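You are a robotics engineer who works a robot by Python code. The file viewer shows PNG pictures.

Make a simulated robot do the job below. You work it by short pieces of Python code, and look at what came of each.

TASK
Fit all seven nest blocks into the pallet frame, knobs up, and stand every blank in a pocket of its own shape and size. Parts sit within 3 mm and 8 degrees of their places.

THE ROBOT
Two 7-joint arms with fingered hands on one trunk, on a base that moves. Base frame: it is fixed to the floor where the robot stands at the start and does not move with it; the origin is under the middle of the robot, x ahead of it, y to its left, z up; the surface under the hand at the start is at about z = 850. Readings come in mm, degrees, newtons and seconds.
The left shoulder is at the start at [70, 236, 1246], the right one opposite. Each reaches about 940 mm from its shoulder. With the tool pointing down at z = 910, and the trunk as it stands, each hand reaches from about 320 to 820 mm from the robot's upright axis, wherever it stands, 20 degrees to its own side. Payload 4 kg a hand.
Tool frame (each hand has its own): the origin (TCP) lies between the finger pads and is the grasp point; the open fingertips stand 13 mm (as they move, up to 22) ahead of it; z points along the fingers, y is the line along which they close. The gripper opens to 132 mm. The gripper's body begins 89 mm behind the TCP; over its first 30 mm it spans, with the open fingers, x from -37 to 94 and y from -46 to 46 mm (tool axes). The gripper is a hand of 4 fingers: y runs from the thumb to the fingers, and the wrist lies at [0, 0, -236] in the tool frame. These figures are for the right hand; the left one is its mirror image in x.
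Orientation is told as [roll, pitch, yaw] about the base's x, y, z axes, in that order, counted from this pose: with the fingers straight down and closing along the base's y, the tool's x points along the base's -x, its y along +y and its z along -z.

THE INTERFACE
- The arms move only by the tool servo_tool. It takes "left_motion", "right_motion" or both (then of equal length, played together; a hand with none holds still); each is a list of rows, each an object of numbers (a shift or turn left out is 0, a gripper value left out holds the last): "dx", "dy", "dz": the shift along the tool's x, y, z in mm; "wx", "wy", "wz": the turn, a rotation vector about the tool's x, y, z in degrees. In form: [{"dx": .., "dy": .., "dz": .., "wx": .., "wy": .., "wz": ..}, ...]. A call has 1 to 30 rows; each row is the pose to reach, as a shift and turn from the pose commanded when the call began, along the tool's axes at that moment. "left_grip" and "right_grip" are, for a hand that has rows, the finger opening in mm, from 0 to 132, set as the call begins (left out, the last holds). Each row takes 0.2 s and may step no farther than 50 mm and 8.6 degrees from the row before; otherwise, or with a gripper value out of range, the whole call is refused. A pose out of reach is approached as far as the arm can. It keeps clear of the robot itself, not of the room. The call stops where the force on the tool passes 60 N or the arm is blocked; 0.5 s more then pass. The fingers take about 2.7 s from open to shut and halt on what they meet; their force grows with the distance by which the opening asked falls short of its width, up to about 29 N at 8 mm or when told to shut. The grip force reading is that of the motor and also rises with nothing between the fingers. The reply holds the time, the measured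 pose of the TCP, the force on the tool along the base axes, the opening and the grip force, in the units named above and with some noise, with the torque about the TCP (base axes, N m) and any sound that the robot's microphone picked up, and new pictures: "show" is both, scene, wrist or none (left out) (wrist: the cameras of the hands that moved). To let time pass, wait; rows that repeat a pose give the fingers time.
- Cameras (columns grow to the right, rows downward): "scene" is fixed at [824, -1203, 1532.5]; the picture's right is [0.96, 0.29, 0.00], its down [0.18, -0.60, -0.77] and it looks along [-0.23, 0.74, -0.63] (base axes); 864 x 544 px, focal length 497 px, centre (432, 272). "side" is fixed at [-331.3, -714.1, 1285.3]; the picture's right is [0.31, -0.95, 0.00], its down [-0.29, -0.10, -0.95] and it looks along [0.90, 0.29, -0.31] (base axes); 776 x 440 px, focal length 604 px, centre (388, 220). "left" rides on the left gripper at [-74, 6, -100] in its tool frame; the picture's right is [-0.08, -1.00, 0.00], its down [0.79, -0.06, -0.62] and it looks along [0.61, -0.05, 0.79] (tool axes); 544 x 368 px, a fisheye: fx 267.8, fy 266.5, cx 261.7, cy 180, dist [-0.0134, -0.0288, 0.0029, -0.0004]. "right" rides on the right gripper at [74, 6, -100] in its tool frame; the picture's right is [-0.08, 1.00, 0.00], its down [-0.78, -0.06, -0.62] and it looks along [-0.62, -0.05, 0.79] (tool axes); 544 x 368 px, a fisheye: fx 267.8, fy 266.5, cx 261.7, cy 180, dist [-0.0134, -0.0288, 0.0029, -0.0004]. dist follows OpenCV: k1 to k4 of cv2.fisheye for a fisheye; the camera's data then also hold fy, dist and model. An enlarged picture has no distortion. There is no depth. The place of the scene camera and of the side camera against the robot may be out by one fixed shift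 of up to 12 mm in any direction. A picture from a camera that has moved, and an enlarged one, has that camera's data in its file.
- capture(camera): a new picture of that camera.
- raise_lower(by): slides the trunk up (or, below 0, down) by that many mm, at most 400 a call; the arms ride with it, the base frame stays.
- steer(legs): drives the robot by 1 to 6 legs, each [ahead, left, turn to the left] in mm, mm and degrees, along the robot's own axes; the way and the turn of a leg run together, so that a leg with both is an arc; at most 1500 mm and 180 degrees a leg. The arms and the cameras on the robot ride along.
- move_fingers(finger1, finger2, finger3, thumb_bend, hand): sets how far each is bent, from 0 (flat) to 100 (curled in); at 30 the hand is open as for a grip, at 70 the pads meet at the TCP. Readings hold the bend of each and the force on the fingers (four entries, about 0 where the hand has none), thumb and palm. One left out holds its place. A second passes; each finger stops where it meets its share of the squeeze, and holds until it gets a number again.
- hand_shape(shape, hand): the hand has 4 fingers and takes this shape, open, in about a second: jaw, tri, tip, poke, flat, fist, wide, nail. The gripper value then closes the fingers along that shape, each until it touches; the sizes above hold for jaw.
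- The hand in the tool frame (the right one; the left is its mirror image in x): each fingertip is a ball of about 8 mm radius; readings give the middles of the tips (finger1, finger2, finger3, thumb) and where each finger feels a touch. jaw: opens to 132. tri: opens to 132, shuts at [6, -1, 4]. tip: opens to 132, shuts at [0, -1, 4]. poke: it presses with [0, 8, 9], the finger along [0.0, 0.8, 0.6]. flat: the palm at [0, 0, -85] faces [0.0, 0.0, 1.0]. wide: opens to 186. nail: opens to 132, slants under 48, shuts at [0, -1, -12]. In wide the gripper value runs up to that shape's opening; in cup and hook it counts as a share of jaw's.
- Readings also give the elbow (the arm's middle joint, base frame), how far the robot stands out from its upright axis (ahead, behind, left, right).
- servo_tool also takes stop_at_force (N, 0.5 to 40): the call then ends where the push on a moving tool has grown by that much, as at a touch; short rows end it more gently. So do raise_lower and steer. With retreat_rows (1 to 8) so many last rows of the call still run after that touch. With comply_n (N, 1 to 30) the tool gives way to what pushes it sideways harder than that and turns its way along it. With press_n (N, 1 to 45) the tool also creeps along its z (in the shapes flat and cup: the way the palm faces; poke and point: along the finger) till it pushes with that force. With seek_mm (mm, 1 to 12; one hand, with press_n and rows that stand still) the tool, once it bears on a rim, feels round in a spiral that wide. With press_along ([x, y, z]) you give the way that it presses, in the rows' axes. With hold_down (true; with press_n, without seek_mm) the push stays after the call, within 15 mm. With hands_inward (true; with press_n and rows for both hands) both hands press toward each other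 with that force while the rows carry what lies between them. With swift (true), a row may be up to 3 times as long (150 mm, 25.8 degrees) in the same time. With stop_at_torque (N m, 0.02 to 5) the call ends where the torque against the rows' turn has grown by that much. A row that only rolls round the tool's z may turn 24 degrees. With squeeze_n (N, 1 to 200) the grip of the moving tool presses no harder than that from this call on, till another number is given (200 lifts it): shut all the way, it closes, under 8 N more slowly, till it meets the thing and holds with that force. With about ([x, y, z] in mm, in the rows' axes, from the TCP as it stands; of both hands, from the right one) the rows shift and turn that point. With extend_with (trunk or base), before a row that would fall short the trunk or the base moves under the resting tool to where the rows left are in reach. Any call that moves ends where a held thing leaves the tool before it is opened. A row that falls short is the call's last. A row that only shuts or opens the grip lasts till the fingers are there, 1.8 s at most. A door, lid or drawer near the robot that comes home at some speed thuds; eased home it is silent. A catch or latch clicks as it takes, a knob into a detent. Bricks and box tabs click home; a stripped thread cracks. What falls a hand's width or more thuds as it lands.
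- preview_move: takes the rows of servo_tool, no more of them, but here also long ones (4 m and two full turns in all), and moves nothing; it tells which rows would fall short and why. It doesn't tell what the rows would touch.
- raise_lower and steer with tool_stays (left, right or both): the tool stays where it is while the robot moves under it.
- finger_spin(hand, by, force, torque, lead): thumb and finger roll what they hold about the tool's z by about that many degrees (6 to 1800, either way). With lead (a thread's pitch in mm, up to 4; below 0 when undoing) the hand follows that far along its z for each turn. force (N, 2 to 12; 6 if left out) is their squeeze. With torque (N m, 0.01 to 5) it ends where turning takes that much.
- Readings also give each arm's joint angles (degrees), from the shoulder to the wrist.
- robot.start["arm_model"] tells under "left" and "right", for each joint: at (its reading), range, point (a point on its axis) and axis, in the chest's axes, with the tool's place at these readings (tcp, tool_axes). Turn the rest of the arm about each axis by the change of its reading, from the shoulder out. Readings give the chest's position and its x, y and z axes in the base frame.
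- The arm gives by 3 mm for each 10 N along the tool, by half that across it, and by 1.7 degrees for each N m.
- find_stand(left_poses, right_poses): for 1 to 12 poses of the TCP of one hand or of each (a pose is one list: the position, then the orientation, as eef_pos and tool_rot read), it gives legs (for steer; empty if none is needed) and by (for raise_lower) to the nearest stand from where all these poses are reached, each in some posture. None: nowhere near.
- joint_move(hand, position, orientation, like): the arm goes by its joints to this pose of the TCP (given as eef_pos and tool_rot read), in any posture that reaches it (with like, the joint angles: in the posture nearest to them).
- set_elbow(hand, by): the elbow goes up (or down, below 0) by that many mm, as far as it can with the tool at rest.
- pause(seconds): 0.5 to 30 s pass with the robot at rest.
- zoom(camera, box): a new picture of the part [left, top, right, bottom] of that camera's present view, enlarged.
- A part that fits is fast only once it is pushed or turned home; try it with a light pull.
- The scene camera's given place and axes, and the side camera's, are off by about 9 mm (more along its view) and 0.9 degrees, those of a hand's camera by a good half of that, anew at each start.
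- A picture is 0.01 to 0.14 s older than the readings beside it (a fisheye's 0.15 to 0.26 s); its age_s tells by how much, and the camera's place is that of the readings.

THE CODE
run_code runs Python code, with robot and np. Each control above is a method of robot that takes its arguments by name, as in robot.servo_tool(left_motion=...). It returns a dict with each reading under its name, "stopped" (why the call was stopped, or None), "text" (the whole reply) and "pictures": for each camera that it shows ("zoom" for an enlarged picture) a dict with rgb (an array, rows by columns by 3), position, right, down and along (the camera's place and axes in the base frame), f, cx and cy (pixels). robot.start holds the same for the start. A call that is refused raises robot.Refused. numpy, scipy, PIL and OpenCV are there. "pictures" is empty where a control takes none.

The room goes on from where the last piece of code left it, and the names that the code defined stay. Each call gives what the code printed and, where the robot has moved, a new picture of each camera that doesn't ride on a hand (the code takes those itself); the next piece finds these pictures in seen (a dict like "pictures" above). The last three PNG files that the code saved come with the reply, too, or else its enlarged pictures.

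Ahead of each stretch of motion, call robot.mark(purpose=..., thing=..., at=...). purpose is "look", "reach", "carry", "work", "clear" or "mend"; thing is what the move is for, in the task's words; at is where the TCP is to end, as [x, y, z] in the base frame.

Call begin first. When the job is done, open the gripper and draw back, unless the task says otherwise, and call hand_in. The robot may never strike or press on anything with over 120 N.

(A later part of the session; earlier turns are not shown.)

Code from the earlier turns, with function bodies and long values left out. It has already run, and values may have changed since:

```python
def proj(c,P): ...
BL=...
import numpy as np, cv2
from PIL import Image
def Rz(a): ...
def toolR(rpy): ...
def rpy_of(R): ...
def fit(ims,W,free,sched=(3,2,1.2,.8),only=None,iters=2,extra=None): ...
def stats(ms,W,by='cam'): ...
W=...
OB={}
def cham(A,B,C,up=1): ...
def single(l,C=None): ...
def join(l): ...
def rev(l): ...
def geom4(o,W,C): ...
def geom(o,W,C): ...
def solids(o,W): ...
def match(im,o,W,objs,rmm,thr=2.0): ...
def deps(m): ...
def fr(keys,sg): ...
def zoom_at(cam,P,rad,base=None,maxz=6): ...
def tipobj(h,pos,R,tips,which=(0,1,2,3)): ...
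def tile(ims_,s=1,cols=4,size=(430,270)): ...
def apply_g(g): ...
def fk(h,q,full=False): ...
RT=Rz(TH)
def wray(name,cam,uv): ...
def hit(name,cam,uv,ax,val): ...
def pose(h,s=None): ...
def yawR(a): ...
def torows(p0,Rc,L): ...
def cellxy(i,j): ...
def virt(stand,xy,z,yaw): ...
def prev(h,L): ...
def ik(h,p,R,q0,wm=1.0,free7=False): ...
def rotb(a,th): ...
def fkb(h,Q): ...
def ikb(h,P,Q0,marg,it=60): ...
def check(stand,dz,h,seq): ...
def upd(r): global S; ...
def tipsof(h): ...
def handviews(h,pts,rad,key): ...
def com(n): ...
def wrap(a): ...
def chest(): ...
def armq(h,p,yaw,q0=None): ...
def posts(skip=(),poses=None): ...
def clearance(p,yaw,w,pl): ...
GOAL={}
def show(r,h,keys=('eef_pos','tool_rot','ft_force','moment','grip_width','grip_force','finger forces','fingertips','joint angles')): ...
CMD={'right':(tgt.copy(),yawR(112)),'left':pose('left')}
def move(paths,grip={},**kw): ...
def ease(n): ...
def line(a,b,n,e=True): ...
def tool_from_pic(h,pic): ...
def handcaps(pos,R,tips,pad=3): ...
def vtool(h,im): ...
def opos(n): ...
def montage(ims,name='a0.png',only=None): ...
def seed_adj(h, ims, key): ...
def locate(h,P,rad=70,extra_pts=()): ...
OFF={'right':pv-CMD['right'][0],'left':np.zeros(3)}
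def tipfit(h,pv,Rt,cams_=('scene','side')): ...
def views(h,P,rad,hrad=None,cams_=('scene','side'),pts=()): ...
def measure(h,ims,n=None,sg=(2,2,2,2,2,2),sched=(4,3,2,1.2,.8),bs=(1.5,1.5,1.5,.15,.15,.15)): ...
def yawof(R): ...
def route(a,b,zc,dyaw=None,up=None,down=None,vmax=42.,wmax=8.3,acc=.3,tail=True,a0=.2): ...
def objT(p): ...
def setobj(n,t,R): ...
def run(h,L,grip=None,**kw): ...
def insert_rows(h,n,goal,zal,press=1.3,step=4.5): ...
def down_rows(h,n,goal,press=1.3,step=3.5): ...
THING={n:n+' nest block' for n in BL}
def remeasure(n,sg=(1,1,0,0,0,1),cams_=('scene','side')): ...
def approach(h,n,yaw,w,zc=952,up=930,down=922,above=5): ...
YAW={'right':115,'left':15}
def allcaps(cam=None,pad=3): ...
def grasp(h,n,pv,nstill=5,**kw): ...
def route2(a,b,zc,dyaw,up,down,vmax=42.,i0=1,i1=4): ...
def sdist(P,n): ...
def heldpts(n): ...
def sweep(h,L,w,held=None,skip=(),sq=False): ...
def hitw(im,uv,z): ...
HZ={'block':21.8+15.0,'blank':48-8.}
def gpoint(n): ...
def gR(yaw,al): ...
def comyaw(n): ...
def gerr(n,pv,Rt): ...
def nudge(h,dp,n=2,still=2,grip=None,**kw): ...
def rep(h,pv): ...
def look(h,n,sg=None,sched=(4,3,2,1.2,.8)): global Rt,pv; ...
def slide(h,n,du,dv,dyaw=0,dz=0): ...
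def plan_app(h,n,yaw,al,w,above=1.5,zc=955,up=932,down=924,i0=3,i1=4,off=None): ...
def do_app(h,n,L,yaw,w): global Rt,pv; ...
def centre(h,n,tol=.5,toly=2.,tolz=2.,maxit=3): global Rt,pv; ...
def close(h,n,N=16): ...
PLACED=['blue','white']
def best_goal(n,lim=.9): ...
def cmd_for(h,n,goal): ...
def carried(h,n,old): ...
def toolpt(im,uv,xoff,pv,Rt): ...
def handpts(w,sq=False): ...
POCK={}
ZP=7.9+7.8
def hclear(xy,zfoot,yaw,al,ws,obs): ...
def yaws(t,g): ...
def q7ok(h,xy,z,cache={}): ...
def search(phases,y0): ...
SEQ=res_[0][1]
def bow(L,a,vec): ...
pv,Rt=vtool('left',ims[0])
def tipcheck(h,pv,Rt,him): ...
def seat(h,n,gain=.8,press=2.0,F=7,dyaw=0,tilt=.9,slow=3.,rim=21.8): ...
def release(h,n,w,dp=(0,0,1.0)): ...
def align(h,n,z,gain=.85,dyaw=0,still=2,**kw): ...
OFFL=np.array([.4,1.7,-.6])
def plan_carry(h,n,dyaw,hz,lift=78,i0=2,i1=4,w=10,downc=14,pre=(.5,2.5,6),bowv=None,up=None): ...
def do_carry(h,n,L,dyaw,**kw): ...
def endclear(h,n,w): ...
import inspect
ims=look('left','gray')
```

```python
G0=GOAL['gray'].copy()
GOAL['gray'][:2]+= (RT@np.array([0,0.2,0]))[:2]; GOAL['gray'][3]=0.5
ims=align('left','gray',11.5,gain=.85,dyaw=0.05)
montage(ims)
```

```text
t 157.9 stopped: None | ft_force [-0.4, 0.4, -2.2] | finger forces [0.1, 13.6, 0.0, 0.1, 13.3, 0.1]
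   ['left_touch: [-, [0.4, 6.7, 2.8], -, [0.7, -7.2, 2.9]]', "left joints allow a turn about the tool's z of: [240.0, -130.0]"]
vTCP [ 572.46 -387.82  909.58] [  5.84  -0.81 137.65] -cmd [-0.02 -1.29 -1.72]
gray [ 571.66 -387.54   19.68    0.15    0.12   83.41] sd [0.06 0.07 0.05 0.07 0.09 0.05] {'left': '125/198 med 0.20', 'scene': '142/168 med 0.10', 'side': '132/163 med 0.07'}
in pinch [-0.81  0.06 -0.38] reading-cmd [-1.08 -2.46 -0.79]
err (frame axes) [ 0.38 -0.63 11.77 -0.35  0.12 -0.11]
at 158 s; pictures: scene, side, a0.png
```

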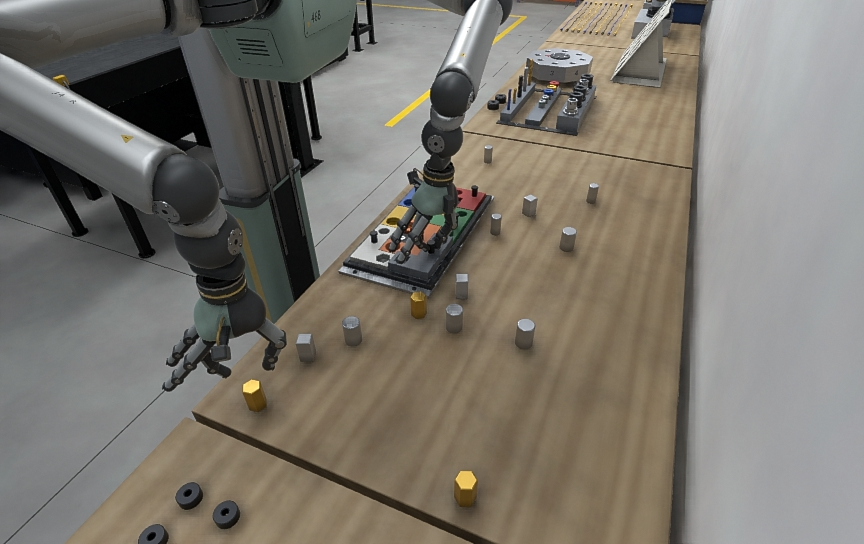

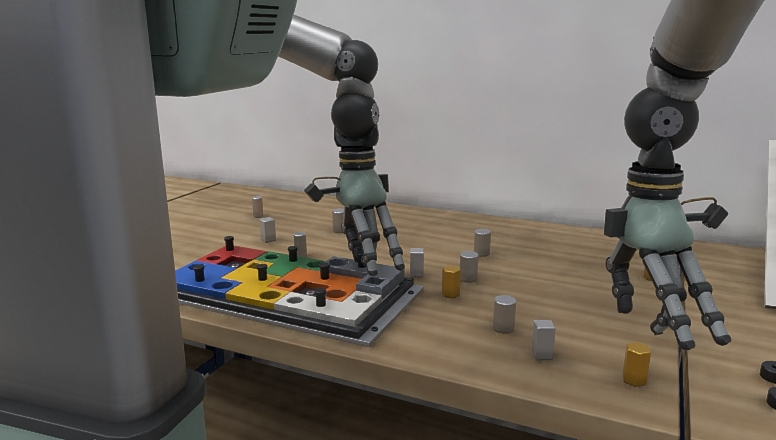

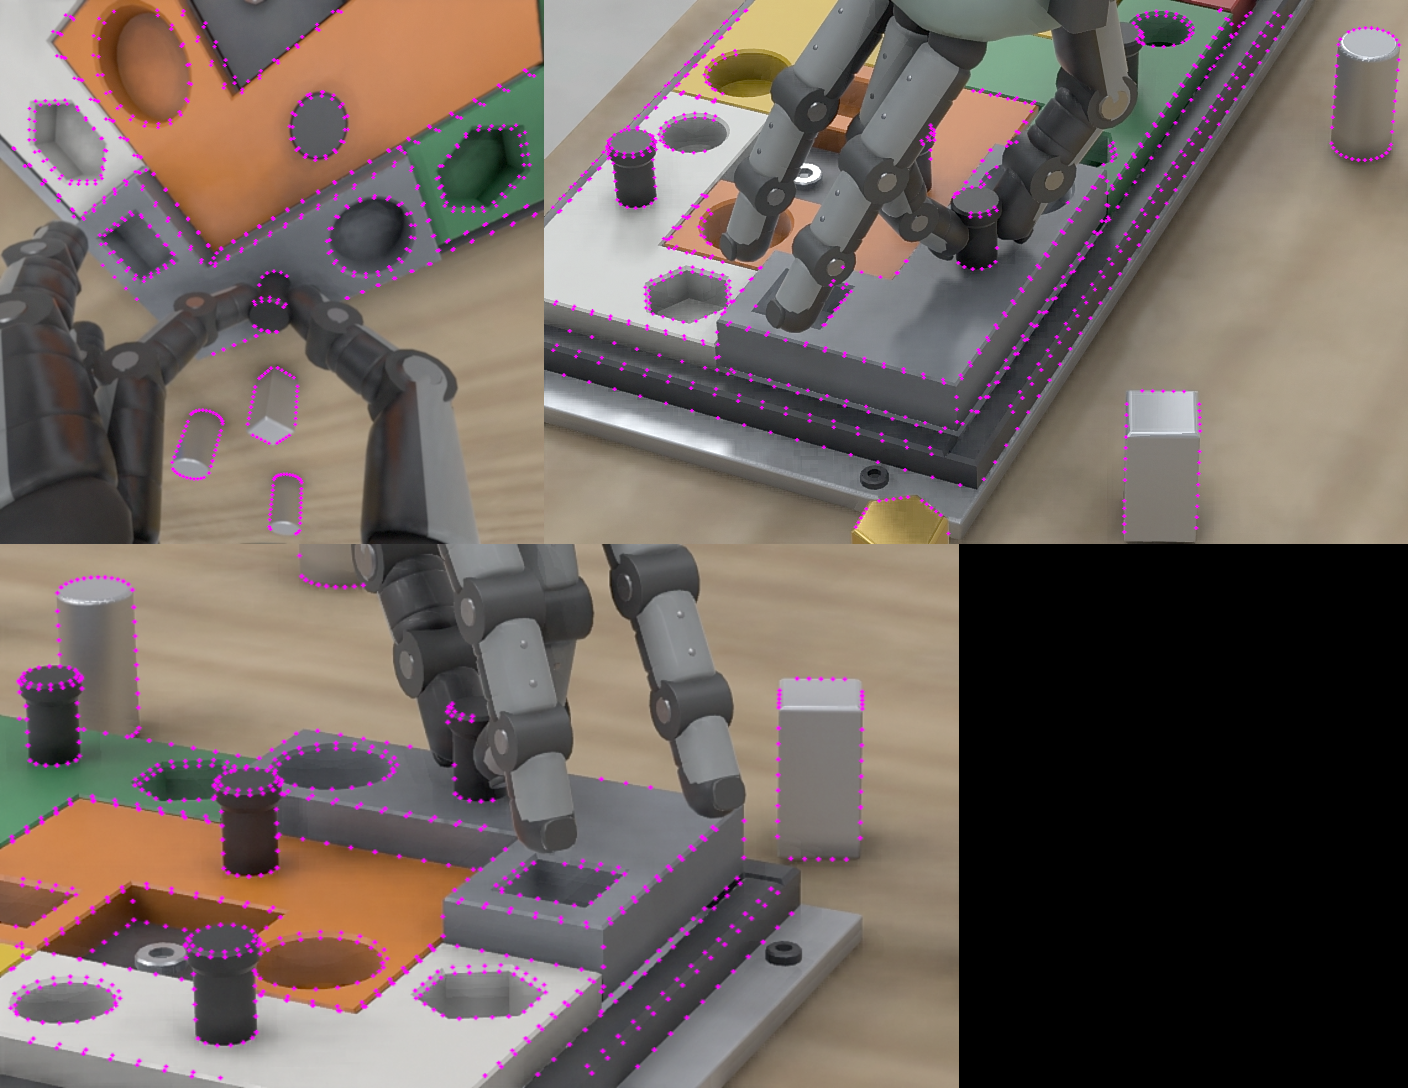

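```python
robot.mark(purpose='work',thing=THING['gray'],at=[572,-387,897])
p0,R0=CMD['left']
sh=RT@np.array([-0.3,1.0,0])
L=[(p0+sh*0.8+np.array([0,0,-0.2]),R0),(p0+sh+np.array([0,0,-1.0]),R0)]
for z in [2,3.2,4.6,6.5,9,11,12.5,13.5,14.2]:
    L.append((p0+sh+np.array([0,0,-z]),R0))
L+= [L[-1]]*2
r=run('left',L,stop_at_force=8)
print(r['text'][:900])
W['p_gray'][2]-=11.7; W['p_gray'][1]+=0.6
GOAL['gray']=G0.copy()
ims=look('left','gray')
montage(ims)
```

```text
t: 161.0
left_eef_pos: [570.7, -388.5, 898.1]
left_tool_rot: [6.0, -1.0, 137.6]
left_ft_force: [-0.1, 0.4, -0.6]
left_mean force: [-0.9, 2.85, 6.07]
left_moment: [-0.01, 0.0, 0.02]
left_grip_width: 12.6
left_grip_force: 15.5
left_shape: tip
left_bend: [27.0, 68.0, 27.0, 66.0]
left_finger forces: [0.1, 13.1, 0.0, 0.0, 14.3, 0.0]
left_fingertips: [[-23.2, 78.0, 4.0], [0.2, 12.0, 4.0], [21.7, 77.4, 3.7], [0.7, -14.2, 2.7]]
left_touch: [-, [-0.5, 6.9, 3.8], -, [-0.5, -6.9, 2.8]]
left_joint angles: [76.6, -7.4, -110.7, 84.4, -65.8, -6.9, 49.2]
left_elbow: [602.0, -102.9, 1313.5]
right_eef_pos: [408.8, -811.6, 942.4]
right_tool_rot: [3.0, -0.1, 122.2]
right_ft_force: [-0.3, 0.6, 0.2]
right_mean force: [-0.23, 0.38, -0.42]
right_moment: [0.01, 0.0, -0.02]
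right_grip_width: 44.9
right_grip_force: 0.2
right_shape: tip
right_bend: [2.0, 57.0, 2.0, 56.0]
right_finger forces: [0.0, 0.0, 0.0, 0.1, 0.
vTCP [ 572.25 -387.49  897.35] [-0.3   0.08  0.01] -cmd [ 1.55  1.01 -0.75]
gray [ 571.69 -387.33    8.      0.09   -0.07   83.45] sd [0.07 0.08 0.06 0.07 0.09 0.07] {'left': '84/148 med 0.22', 'scene': '109/155 med 0.06', 'side': '98/148 med 0.06'}
in pinch [-0.66  0.09 -0.92] reading-cmd [0. 0. 0.]
err (frame axes) [ 0.39 -0.21  0.09  0.09 -0.07 -0.06]
at 161 s; pictures: scene, side, a0.png
```

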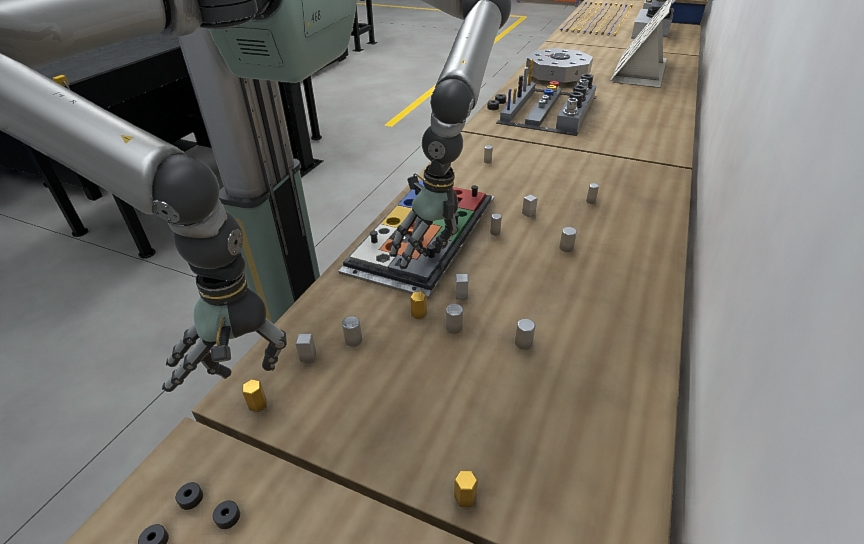

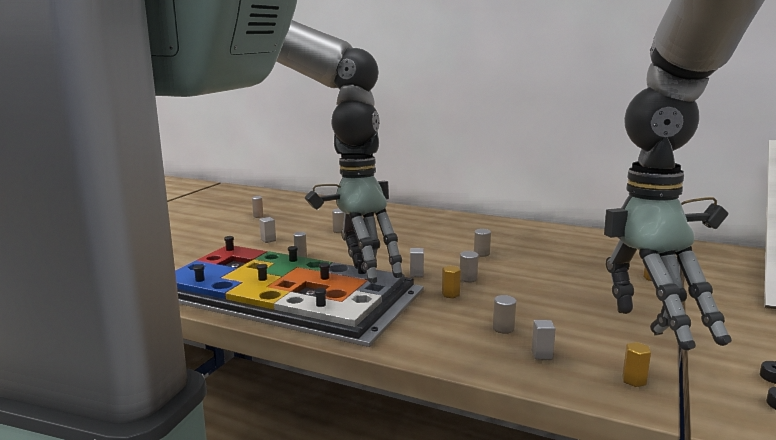

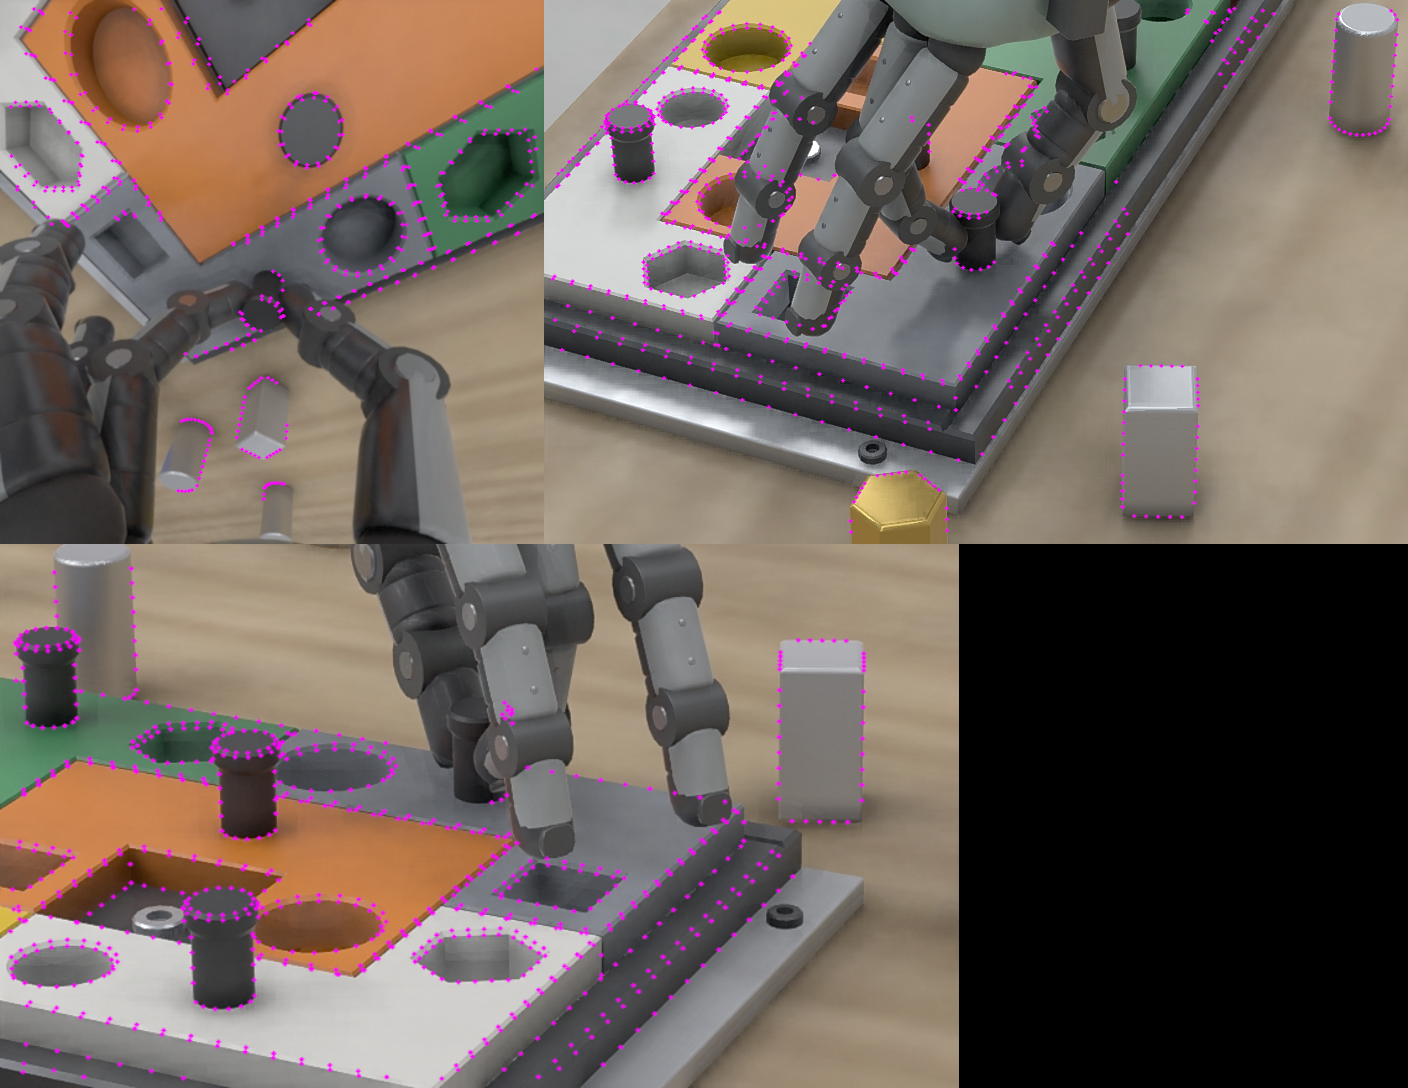

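```python
import types,dis
def gl(f):
    out=set()
    def rec(c):
        for i in dis.get_instructions(c):
            if i.opname in('LOAD_GLOBAL','LOAD_NAME'): out.add(i.argval)
        for k in c.co_consts:
            if isinstance(k,types.CodeType): rec(k)
    rec(f.__code__); return out
G_=globals()
fs={k:v for k,v in G_.items() if isinstance(v,types.FunctionType) and v.__globals__ is G_}
use={}
for k,v in fs.items():
    for g_ in gl(v):
        if g_ in G_ and not isinstance(G_[g_],(types.FunctionType,types.ModuleType,type)): use.setdefault(g_,[]).append(k)
for g_ in sorted(use): print(g_, type(G_[g_]).__name__, use[g_][:8])
print(sorted(fs))
print(CMD['left'], R0, r['stopped'])
```

```text
AM dict ['fk', 'fkb']
BK dict ['search']
BL dict ['com', 'sweep', 'look', 'close']
CMD dict ['move', 'locate', 'measure', 'cmd_for', 'carried', 'insert_rows', 'release', 'approach']
GOAL dict ['remeasure', 'plan_carry', 'look', 'do_carry', 'align', 'seat', 'best_goal', 'endclear']
HW ndarray ['ik']
HZ dict ['gpoint', 'hclear']
LOG list ['upd']
MID ndarray ['ik']
MOUNT dict ['tool_from_pic']
NOM dict ['best_goal']
OB dict ['apply_g', 'handviews', 'posts', 'views', 'gpoint', 'remeasure', 'grasp', 'sdist']
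OFF dict ['cmd_for', 'carried', 'approach', 'grasp', 'look']
OFFL ndarray ['plan_app']
PC ndarray ['gerr', 'plan_app', 'hclear']
PKA dict ['com']
PK_OPT dict ['search']
PLACED list ['best_goal']
PL_OPT dict ['search']
POCK dict ['search']
R0 ndarray ['toolR', 'rpy_of', 'yawR']
RG ndarray ['ik', 'ikb']
RT ndarray ['hit', 'virt', 'look', 'slide', 'best_goal']
Rt ndarray ['look', 'do_app', 'centre', 'endclear']
S dict ['pose', 'upd', 'tipsof', 'allcaps', 'chest']
TH float ['virt']
THING dict ['release', 'approach', 'grasp', 'do_carry', 'seat', 'slide', 'do_app', 'centre']
W dict ['fr', 'zoom_at', 'apply_g', 'wray', 'cellxy', 'handviews', 'posts', 'vtool']
YAW dict ['approach', 'do_carry', 'plan_app', 'do_app']
Z dict ['zoom', 'res', 'wray']
camof dict ['res']
cams list ['res']
imD dict ['apply_g']
imS dict ['apply_g']
names list ['res']
obs dict ['res']
picks dict ['check']
pl dict ['rec']
pv ndarray ['look', 'do_app', 'centre', 'endclear']
robot Robot ['zoom', 'mosaic', 'zoom_at', 'prev', 'handviews', 'move', 'release', 'approach']
sig ndarray ['res']
sols list ['rec']
['Rv', 'Rz', '_deps0', '_geom0', '_solids0', 'align', 'allcaps', 'apply_g', 'approach', 'armq', 'best_goal', 'blocked', 'bow', 'camT', 'capsblocked', 'carried', 'cat', 'cellxy', 'centre', 'cham', 'check', 'chest', 'circ', 'clearance', 'close', 'cmd_for', 'com', 'comyaw', 'corr', 'crop', 'cylsil', 'deps', 'do_app', 'do_carry', 'down_rows', 'ease', 'endclear', 'f', 'fit', 'fk', 'fkb', 'fr', 'gR', 'gam', 'geom', 'geom4', 'gerr', 'gl', 'gpoint', 'grasp', 'handcaps', 'handpts', 'handviews', 'hclear', 'heldpts', 'hit', 'hitw', 'ik', 'ikb', 'insert_rows', 'join', 'line', 'locate', 'look', 'match', 'measure', 'montage', 'mosaic', 'move', 'mres', 'ngon', 'nudge', 'objT', 'opos', 'opose', 'ortho', 'outline', 'overlay',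 'pin', 'plan_app', 'plan_carry', 'polyedges', 'pose', 'poseR', 'posts', 'prep', 'prev', 'proj', 'q7ok', 'ray', 'rec', 'rect', 'release', 'remeasure', 'rep', 'res', 'rev', 'rotb', 'rotc', 'route', 'route2', 'rpy_of', 'run', 'samples', 'sdist', 'search', 'seat', 'seed_adj', 'seg', 'setobj', 'show', 'single', 'slide', 'solids', 'solve', 'stats', 'sweep', 'tile', 'tipcheck', 'tipfit', 'tipobj', 'tipsof', 'toolR', 'tool_from_pic', 'toolpt', 'torows', 'tri', 'upd', 'views', 'virt', 'visible', 'vtool', 'wrap', 'wray', 'yawR', 'yawof', 'yaws', 'zoom', 'zoom_at']
(array([ 570.7, -388.5,  898.1]), array([[-0.1 ,  1.  ,  0.01],
       [ 0.99,  0.1 , -0.08],
       [-0.08,  0.01, -1.  ]])) [[ 0.74 -0.67 -0.08]
 [-0.67 -0.74 -0.06]
 [-0.02  0.1  -1.  ]] stopped in row 13 (left hand): the force on the tool changed by as much as was asked; the commanded pose now lies on the row's line, as far along as the tool got
at 161 s; pictures: none, as the robot has not moved
```

```python
R0=np.diag([-1.,1,-1])
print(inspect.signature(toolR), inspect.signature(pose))
pp,RR=pose('left'); print(pp, rpy_of(RR))
CMD['left']=(np.array(pp,float),RR)
ims=look('left','gray')
print(OFF,OFFL,YAW, rpy_of(CMD['right'][1]), CMD['right'][0])
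print([k for k in fs if 'f' in gl(fs[k])])
montage(ims)
```

```text
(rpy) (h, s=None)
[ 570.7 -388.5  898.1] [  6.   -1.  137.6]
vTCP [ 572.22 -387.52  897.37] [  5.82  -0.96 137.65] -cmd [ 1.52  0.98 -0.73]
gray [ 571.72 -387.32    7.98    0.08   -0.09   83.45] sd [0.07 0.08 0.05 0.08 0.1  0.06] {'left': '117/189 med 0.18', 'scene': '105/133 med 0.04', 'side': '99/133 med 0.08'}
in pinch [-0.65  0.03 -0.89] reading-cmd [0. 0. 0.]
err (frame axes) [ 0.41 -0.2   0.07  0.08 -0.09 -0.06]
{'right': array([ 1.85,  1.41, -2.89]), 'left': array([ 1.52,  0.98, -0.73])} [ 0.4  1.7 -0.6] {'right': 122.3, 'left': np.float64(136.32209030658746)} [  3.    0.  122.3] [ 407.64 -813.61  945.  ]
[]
at 161 s; pictures: a0.png
```

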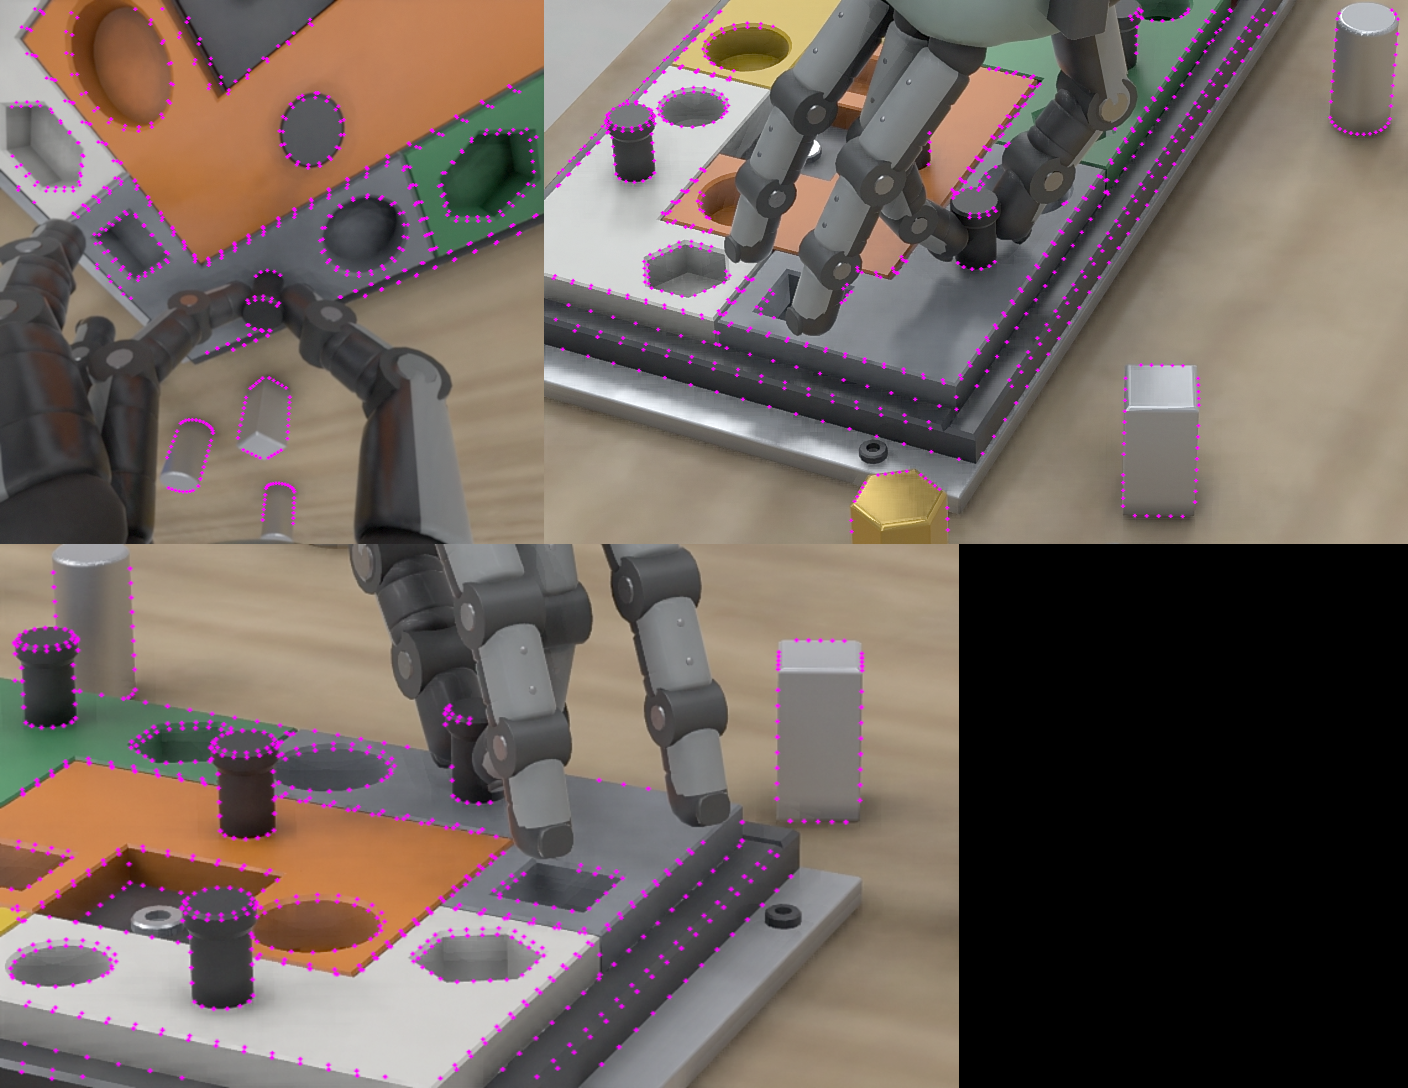

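```python
r=release('left','gray',28)
PLACED.append('gray'); W['p_gray'][2:5]=[W['frm'][3],0,0]; YAW['left']=yawof(CMD['left'][1])
print(POCK); print(SEQ); print(ZP, W['frm'], THING, BL, HZ)
def pocket_xy(cell):
    t_,b_,lc=POCK[cell]; pb=W['p_'+b_]
    return pb[:2]+(Rz(pb[5])@np.array([lc[0]*46.,lc[1]*46.,0]))[:2], pb[5]
for c_ in POCK: print(c_,POCK[c_],pocket_xy(c_),cellxy(*c_))
print({k:v for k,v in W.items() if k.startswith('p_')})
```

```text
t 162.2 stopped: None | ft_force [-0.4, -0.6, 0.1] | grip_width 28.3 | finger forces [0.1, 0.0, 0.1, 0.0, 0.0, 0.1]
   ["left joints allow a turn about the tool's z of: [240.0, -130.0]"]
{(0, 2): ('S', 'white', (0, -1)), (1, 0): ('H', 'white', (-1, 1)), (0, 3): ('L', 'yellow', (1, 1)), (2, 5): ('Q', 'yellow', (-1, -1)), (0, 5): ('L', 'blue', (0, -1)), (1, 7): ('H', 'blue', (1, 1)), (1, 3): ('Q', 'orange', (-1, -1)), (1, 1): ('L', 'orange', (1, -1)), (3, 2): ('L', 'gray', (1, 0)), (2, 0): ('Q', 'gray', (-1, 1)), (3, 3): ('H', 'green', (0, 1)), (3, 5): ('S', 'green', (0, -1)), (2, 7): ('S', 'red', (1, 0))}
(('left', 'c1', (2, 7), 135.0, 135.0), ('left', 'c4', (0, 5), 135.0, 135.0), ('left', 'c3', (0, 2), 150.0, 150.0), ('left', 'c2', (3, 5), 150.0, 150.0), ('left', 'q1', (2, 5), 144.0, 173.5), ('right', 'h1', (1, 0), 122.3, 113.5), ('right', 'h3', (3, 3), 87.6, 53.5), ('right', 'q2', (2, 0), 16.9, -6.5), ('right', 'h2', (1, 7), 15.3, -6.5), ('right', 'c6', (3, 2), 0.0, 45.0), ('right', 'c5', (1, 1), 75.0, 120.0), ('right', 'q3', (1, 3), 104.8, 83.5), ('right', 'c7', (0, 3), 90.0, 135.0))
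15.7 [184.73 368.71  11.94   7.91  19.69  45.13  19.67] {'gray': 'gray nest block', 'red': 'red nest block', 'green': 'green nest block', 'orange': 'orange nest block', 'yellow': 'yellow nest block', 'blue': 'blue nest block', 'white': 'white nest block', 'c1': 'small round blank', 'c2': 'small round blank', 'c3': 'small round blank', 'c4': 'large round blank', 'c5': 'large round blank', 'c6': 'large round blank', 'c7': 'large round blank', 'q1': 'square blank', 'q2': 'square blank', 'q3': 'square blank', 'h1': 'hexagonal blank', 'h2': 'hexagonal blank', 'h3': 'hexagonal blank'} {'gray': {'cells': [(-1, 0), (0, 0), (1, 0), (-1, 1)], 'pk': {(1, 0): 'L', (-1, 1): 'Q'}, 'pose': [529.5, 12.5, -9.3]}, 'red': {'cells': [(0, 0), (1, 0), (0, 1)], 'pk': {(1, 0): 'S'}, 'pose': [702, 4.5, 54.3]}, 'green': {'cells': [(0, -1), (0, 0), (0, 1), (1, 0)], 'pk': {(0, 1): 'H', (0, -1): 'S'}, 'pose': [847, 128, -0.5]}, 'orange': {'cells': [(-1, 0), (0, 0), (1, 0), (-1, -1), (1, -1)], 'pk': {(-1, -1): 'Q', (1, -1): 'L'}, 'pose': [875, -88, -18.5]}, 'yellow': {'cells': [(1, 1), (1, 0), (0, 0), (0, -1), (-1, -1)], 'pk': {(1, 1): 'L', (-1, -1): 'Q'}, 'pose': [806.6, -386, -11.5]}, 'blue': {'cells': [(0, 1), (0, 0), (0, -1), (1, 1), (1, 0)], 'pk': {(0, -1): 'L', (1, 1): 'H'}, 'pose': [574.8, -670, -8]}, 'white': {'cells': [(0, 1), (0, 0), (0, -1), (-1, 1)], 'pk': {(0, -1): 'S', (-1, 1): 'H'}, 'pose': [777.5, -728, -12.7]}} {'block': 36.8, 'blank': 40.0}
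(0, 2) ('S', 'white', (0, -1)) (array([ 439.04, -326.05]), np.float64(173.5268733601896)) [ 439.44 -325.48]
(1, 0) ('H', 'white', (-1, 1)) (array([ 474.38, -422.65]), np.float64(173.5268733601896)) [ 474.75 -422.09]
(0, 3) ('L', 'yellow', (1, 1)) (array([ 444.31, -280.6 ]), np.float64(173.73841290144568)) [ 444.64 -279.77]
(2, 5) ('Q', 'yellow', (-1, -1)) (array([ 545.8 , -199.18]), np.float64(173.73841290144568)) [ 546.44 -198.75]
(0, 5) ('L', 'blue', (0, -1)) (array([ 455.15, -188.51]), np.float64(-6.288953989454882)) [ 455.03 -188.36]
(1, 7) ('H', 'blue', (1, 1)) (array([ 510.95, -102.1 ]), np.float64(-6.288953989454882)) [ 511.12 -102.15]
(1, 3) ('Q', 'orange', (-1, -1)) (array([ 489.9 , -285.57]), np.float64(-96.463694013234)) [ 490.34 -284.97]
(1, 1) ('L', 'orange', (1, -1)) (array([ 479.54, -376.98]), np.float64(-96.463694013234)) [ 479.95 -376.38]
(3, 2) ('L', 'gray', (1, 0)) (array([ 576.96, -341.62]), np.float64(83.45142039602283)) [ 576.56 -341.07]
(2, 0) ('Q', 'gray', (-1, 1)) (array([ 520.77, -427.78]), np.float64(83.45142039602283)) [ 520.46 -427.28]
(3, 3) ('H', 'green', (0, 1)) (array([ 582.37, -295.79]), np.float64(173.7634820133502)) [ 581.75 -295.36]
(3, 5) ('S', 'green', (0, -1)) (array([ 592.37, -204.34]), np.float64(173.7634820133502)) [ 592.14 -203.95]
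(2, 7) ('S', 'red', (1, 0)) (array([ 556.28, -106.51]), np.float64(173.45870827674625)) [ 556.83 -107.34]
{'p_gray': array([ 571.72, -387.32,    7.91,    0.  ,    0.  ,   83.45]), 'p_red': array([ 601.98, -111.75,    7.91,    0.  ,    0.  ,  173.46]), 'p_green': array([ 587.37, -250.07,    7.91,    0.  ,    0.  ,  173.76]), 'p_orange': array([ 530.43, -336.45,    7.91,    0.  ,    0.  ,  -96.46]), 'p_yellow': array([ 495.05, -239.89,    7.91,    0.  ,    0.  ,  173.74]), 'p_blue': array([ 460.19, -142.78,    7.91,    0.  ,    0.  ,   -6.29]), 'p_white': array([ 433.86, -371.76,    7.91,    0.  ,    0.  ,  173.53]), 'p_c1': array([583.92, 142.27,   0.  ,   0.  ,   0.  ,   0.15]), 'p_c2': array([889.5 ,  -8.18,   0.  ,   0.  ,   0.  ,  -2.16]), 'p_c3': array([ 679.52, -219.61,    0.  ,    0.  ,    0.  ,    0.13]), 'p_c4': array([ 847.36, -234.54,    0.  ,    0.  ,    0.  ,    2.87]), 'p_c5': array([ 498.54, -637.64,    0.  ,    0.  ,    0.  ,    0.9 ]), 'p_c6': array([ 799.79, -555.68,    0.  ,    0.  ,    0.  ,   -0.91]), 'p_c7': array([ 667.67, -553.23,    0.  ,    0.  ,    0.  ,   -0.86]), 'p_q1': array([ 743.51, -114.04,    0.  ,    0.  ,    0.  ,  -36.05]), 'p_q2': array([ 437.22, -697.6 ,    0.  ,    0.  ,    0.  ,   16.88]), 'p_q3': array([ 658.67, -460.35,    0.  ,    0.  ,    0.  ,   14.82]), 'p_h1': array([ 407.64, -813.61,    0.  ,    0.  ,    0.  ,    2.34]), 'p_h2': array([ 767.74, -866.22,    0.  ,    0.  ,    0.  ,   15.3 ]), 'p_h3': array([ 592.56, -537.36,    0.  ,    0.  ,    0.  ,   27.58]), 'p_frame': array([ 515.79, -264.72,    0.  ,    0.  ,    0.  ,   -6.49])}
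at 162 s; pictures: scene, side
```

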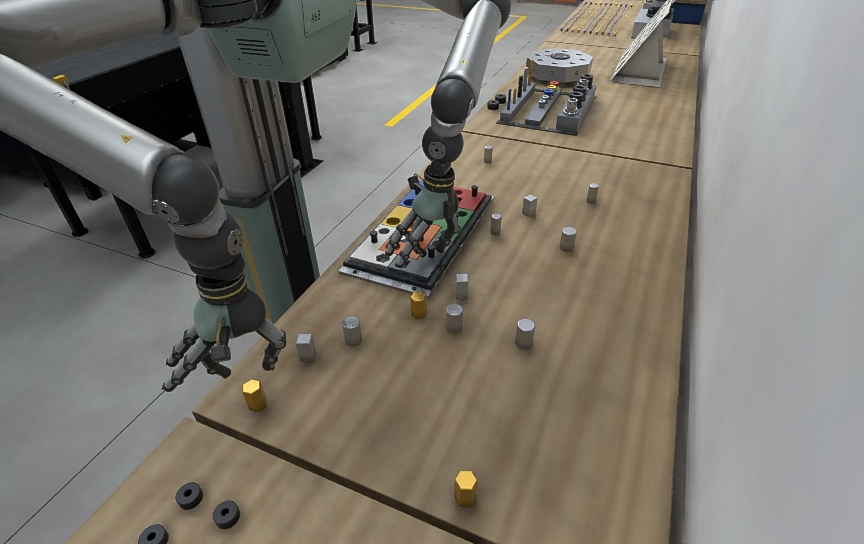

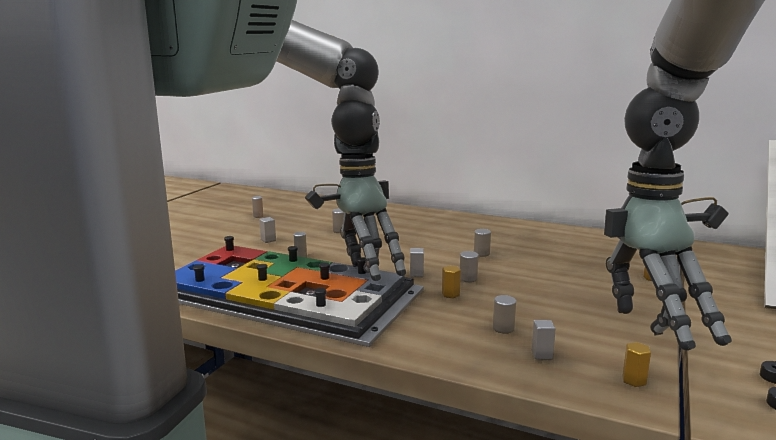

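```python
def bgoal(n,cell,dyaw):
    xy,by=pocket_xy(cell)
    y=W['p_'+n][5]+dyaw
    m={'q':90,'h':60}.get(n[0])
    if m: y=by+np.round((y-by)/m)*m
    GOAL[n]=np.array([xy[0],xy[1],ZP,0,0,y]); return y-W['p_'+n][5]
for h_,n_,c_,y0_,y1_ in SEQ:
    print(n_,c_,y1_-y0_,bgoal(n_,c_,y1_-y0_),GOAL[n_])
L=plan_app('left','c1',135,3,40,zc=955)
for p_,R_ in L: print(np.round(p_,1), np.round(rpy_of(R_),1))
```

```text
c1 (2, 7) 0.0 0.0 [ 556.28 -106.51   15.7     0.      0.      0.15]
c4 (0, 5) 0.0 0.0 [ 455.15 -188.51   15.7     0.      0.      2.87]
c3 (0, 2) 0.0 0.0 [ 439.04 -326.05   15.7     0.      0.      0.13]
c2 (3, 5) 0.0 0.0 [ 592.37 -204.34   15.7     0.      0.     -2.16]
q1 (2, 5) 29.5 29.783829329035157 [ 545.8  -199.18   15.7     0.      0.     -6.26]
h1 (1, 0) -8.799999999999997 -8.814833314711505 [ 474.38 -422.65   15.7     0.      0.     -6.47]
h3 (3, 3) -34.099999999999994 -33.81606759203575 [ 582.37 -295.79   15.7     0.      0.     -6.24]
q2 (2, 0) -23.4 -23.432745244566785 [ 520.77 -427.78   15.7     0.      0.     -6.55]
h2 (1, 7) -21.8 -21.5880828306944 [ 510.95 -102.1    15.7     0.      0.     -6.29]
c6 (3, 2) 45.0 45.0 [ 576.96 -341.62   15.7     0.      0.     44.09]
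c5 (1, 1) 45.0 45.0 [ 479.54 -376.98   15.7     0.      0.     45.9 ]
q3 (1, 3) -21.299999999999997 -21.28657299954061 [ 489.9  -285.57   15.7     0.      0.     -6.46]
c7 (0, 3) 45.0 45.0 [ 444.31 -280.6    15.7     0.      0.     44.14]
rows 21 turn -3 [(3.8, 'gray', 'hand', 0), (7.3, 'c1', 'hand', 19), (9.6, 'orange', 'hand', 0), (14.6, 'frame', 'hand', 0)] every row is in reach
[ 570.7 -388.5  906.8] [  6.   -1.  137.6]
[ 570.7 -388.5  926. ] [  6.   -1.  137.6]
[ 571.  -374.5  950.5] [  6.   -1.  137.6]
[ 572.  -334.6  955. ] [  5.9  -1.  137.5]
[ 573.  -294.2  955. ] [  5.8  -0.9 137.4]
[ 573.9 -253.8  955. ] [  5.5  -0.8 137.2]
[ 574.9 -213.4  955. ] [  5.3  -0.7 137. ]
[ 575.9 -173.   955. ] [  5.   -0.6 136.7]
[ 576.9 -132.6  955. ] [  4.8  -0.6 136.5]
[577.8 -92.2 955. ] [  4.5  -0.5 136.3]
[578.8 -51.8 955. ] [  4.3  -0.4 136.1]
[579.8 -11.4 955. ] [  4.   -0.3 135.9]
[580.8  29.  955. ] [  3.8  -0.2 135.7]
[581.7  69.4 955. ] [  3.5  -0.1 135.4]
[582.7 109.6 953. ] [  3.3  -0.1 135.2]
[583.4 138.3 935.8] [  3.1  -0.  135.1]
[583.5 140.8 913.9] [  3.   0. 135.]
[583.5 140.8 901.7] [  3.   0. 135.]
[583.5 140.8 896.8] [  3.   0. 135.]
[583.5 140.8 895.6] [  3.   0. 135.]
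[583.5 140.8 895.6] [  3.   0. 135.]
at 162 s; pictures: scene, side
```

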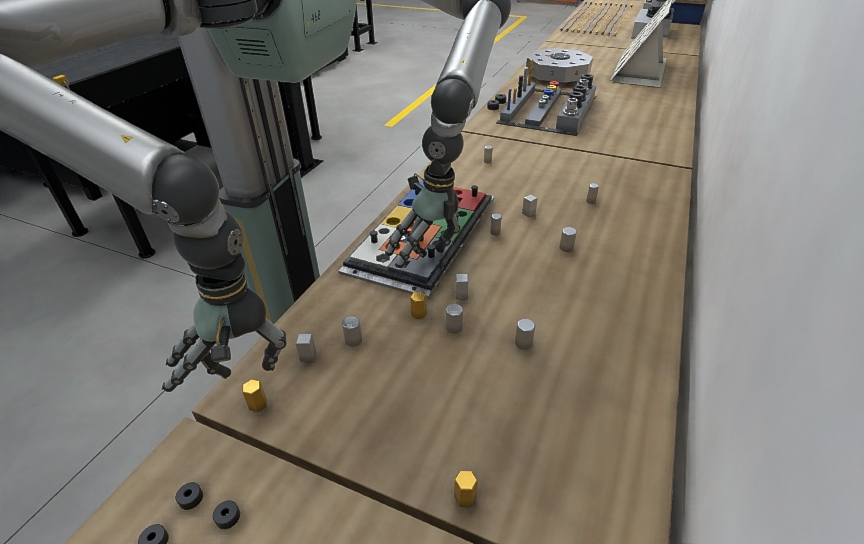

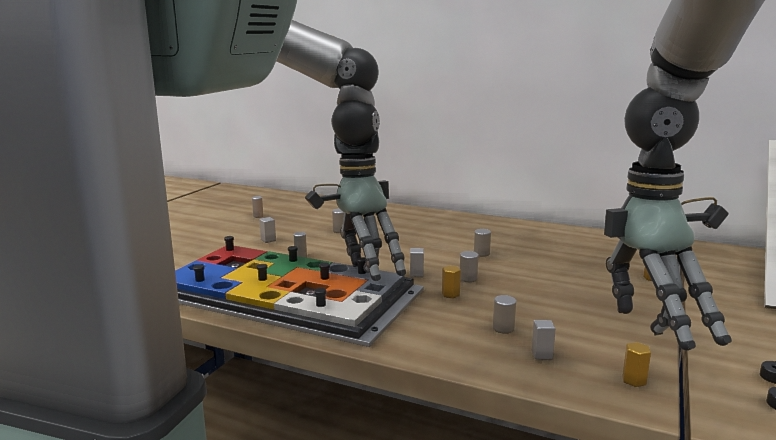

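```python
ims=do_app('left','c1',L,135,40)
montage(ims)
```

```text
t 166.5 stopped: None | eef_pos [587.1, 140.9, 895.0] | ft_force [-0.4, -0.4, -0.5] | grip_width 39.5 | joint angles [85.4, 70.6, -122.8, 107.1, -54.9, -8.6, -11.7]
   ["left joints allow a turn about the tool's z of: [160.0, -180.0]"]
visual TCP [585.01 142.44 896.56] [  3.18   0.07 135.  ] minus cmd [1.54 1.64 0.96] {'left': '21/38 med 0.31'}
in pinch [-0.86  0.58  3.1 ]
at 167 s; pictures: scene, side, a0.png
```

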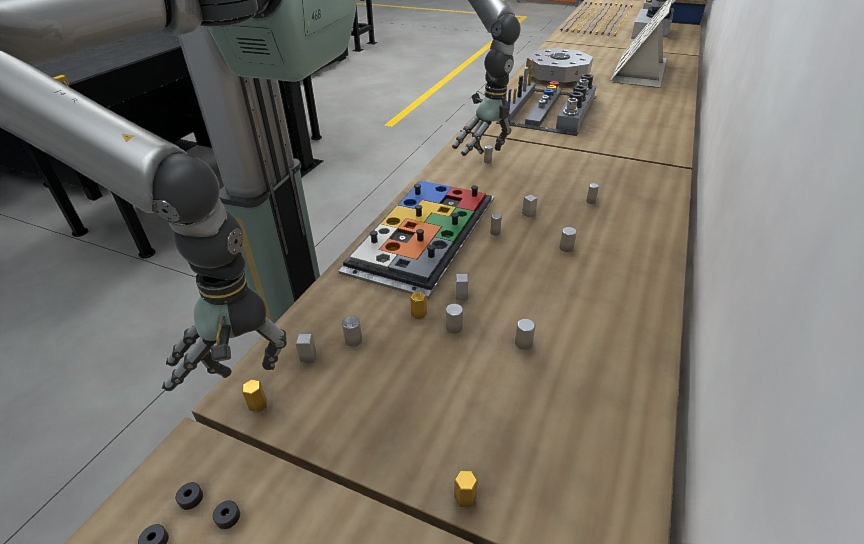

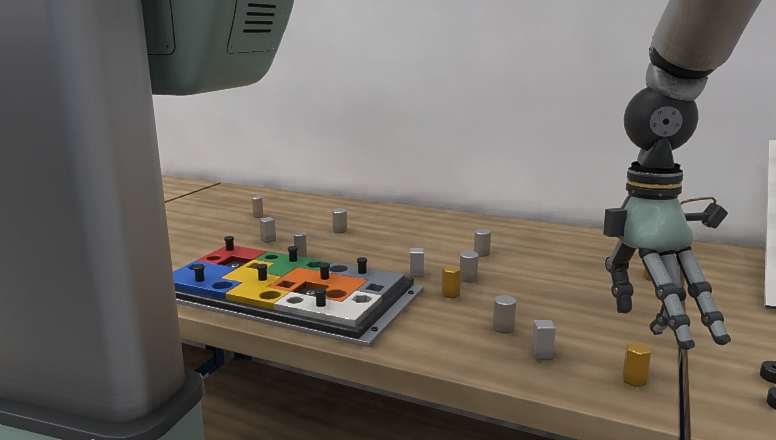

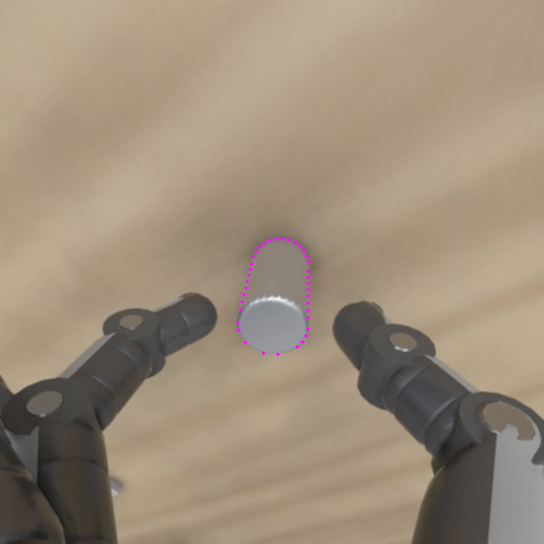

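```python
def hpts(h,n,base=None,k=4):
    """other things that the hand camera sees"""
    b=base or robot.capture(camera=h)['pictures'][h];out=[]
    cand=[(m,opos(m)+[0,0,20]) for m in OB if m!=n and m!='frame']
    for m,P in cand:
        v=P-b['position'];d=np.linalg.norm(v)
        if v@b['along']/d<.45:continue
        u=proj(b,P)
        if 25<u[0]<519 and 20<u[1]<348:out.append((d,m,P))
    out.sort(key=lambda x:x[0]);sel=[]
    for d,m,P in out:
        if all(np.linalg.norm(P-Q)>70 for _,Q in sel):sel.append((m,P))
    return sel[:k]
def locate2(h,n,zs=.45,dz=-.5,show_=True):
    P=opos(n)+[0,0,25];key='b_'+h;ex=hpts(h,n)
    ims=handviews(h,[P],55,key)+handviews(h,[q for _,q in ex],70,key);seed_adj(h,ims,key)
    pp,_=tool_from_pic(h,ims[0]['pic']);W[key][2]=pose(h)[0][2]+dz-pp[2]
    ms,sd=fit(ims,W,{key:(W[key].copy(),np.array([2.5,2.5,zs,.12,.12,.12]))},(5,4,3,2,1.2,.8))
    p,R=vtool(h,ims[0]);print('vTCP',p,rpy_of(R),'-cmd',p-CMD[h][0],'-reading',p-pose(h)[0],'sd',sd[key][:3],[m for m,_ in ex],stats(ms,W));return p,R,ims
for zs in (1.5,.45,.1):
    p_,R_,ims=locate2('left','c1',zs);print('in pinch',gerr('c1',p_,R_))
Image.fromarray(robot.capture(camera='left')['pictures']['left']['rgb']).save('a1.png')
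montage(ims)
```

```text
vTCP [585.76 141.61 895.14] [  3.06   0.25 135.05] -cmd [ 2.29  0.81 -0.45] -reading [-1.34  0.71  0.14] sd [0.18 0.18 0.39] ['red', 'q1', 'c2', 'yellow'] {'left': '80/145 med 0.30'}
in pinch [-1.99  0.61  1.68]
vTCP [585.9  141.57 894.77] [  3.11   0.31 135.05] -cmd [ 2.44  0.77 -0.83] -reading [-1.2   0.67 -0.23] sd [0.17 0.17 0.31] ['red', 'q1', 'c2', 'yellow'] {'left': '81/140 med 0.27'}
in pinch [-2.13  0.7   1.3 ]
vTCP [585.99 141.53 894.51] [  3.14   0.35 135.05] -cmd [ 2.52  0.73 -1.09] -reading [-1.11  0.63 -0.49] sd [0.15 0.15 0.1 ] ['red', 'q1', 'c2', 'yellow'] {'left': '84/143 med 0.25'}
in pinch [-2.22  0.74  1.04]
at 167 s; pictures: a1.png, a0.png
```

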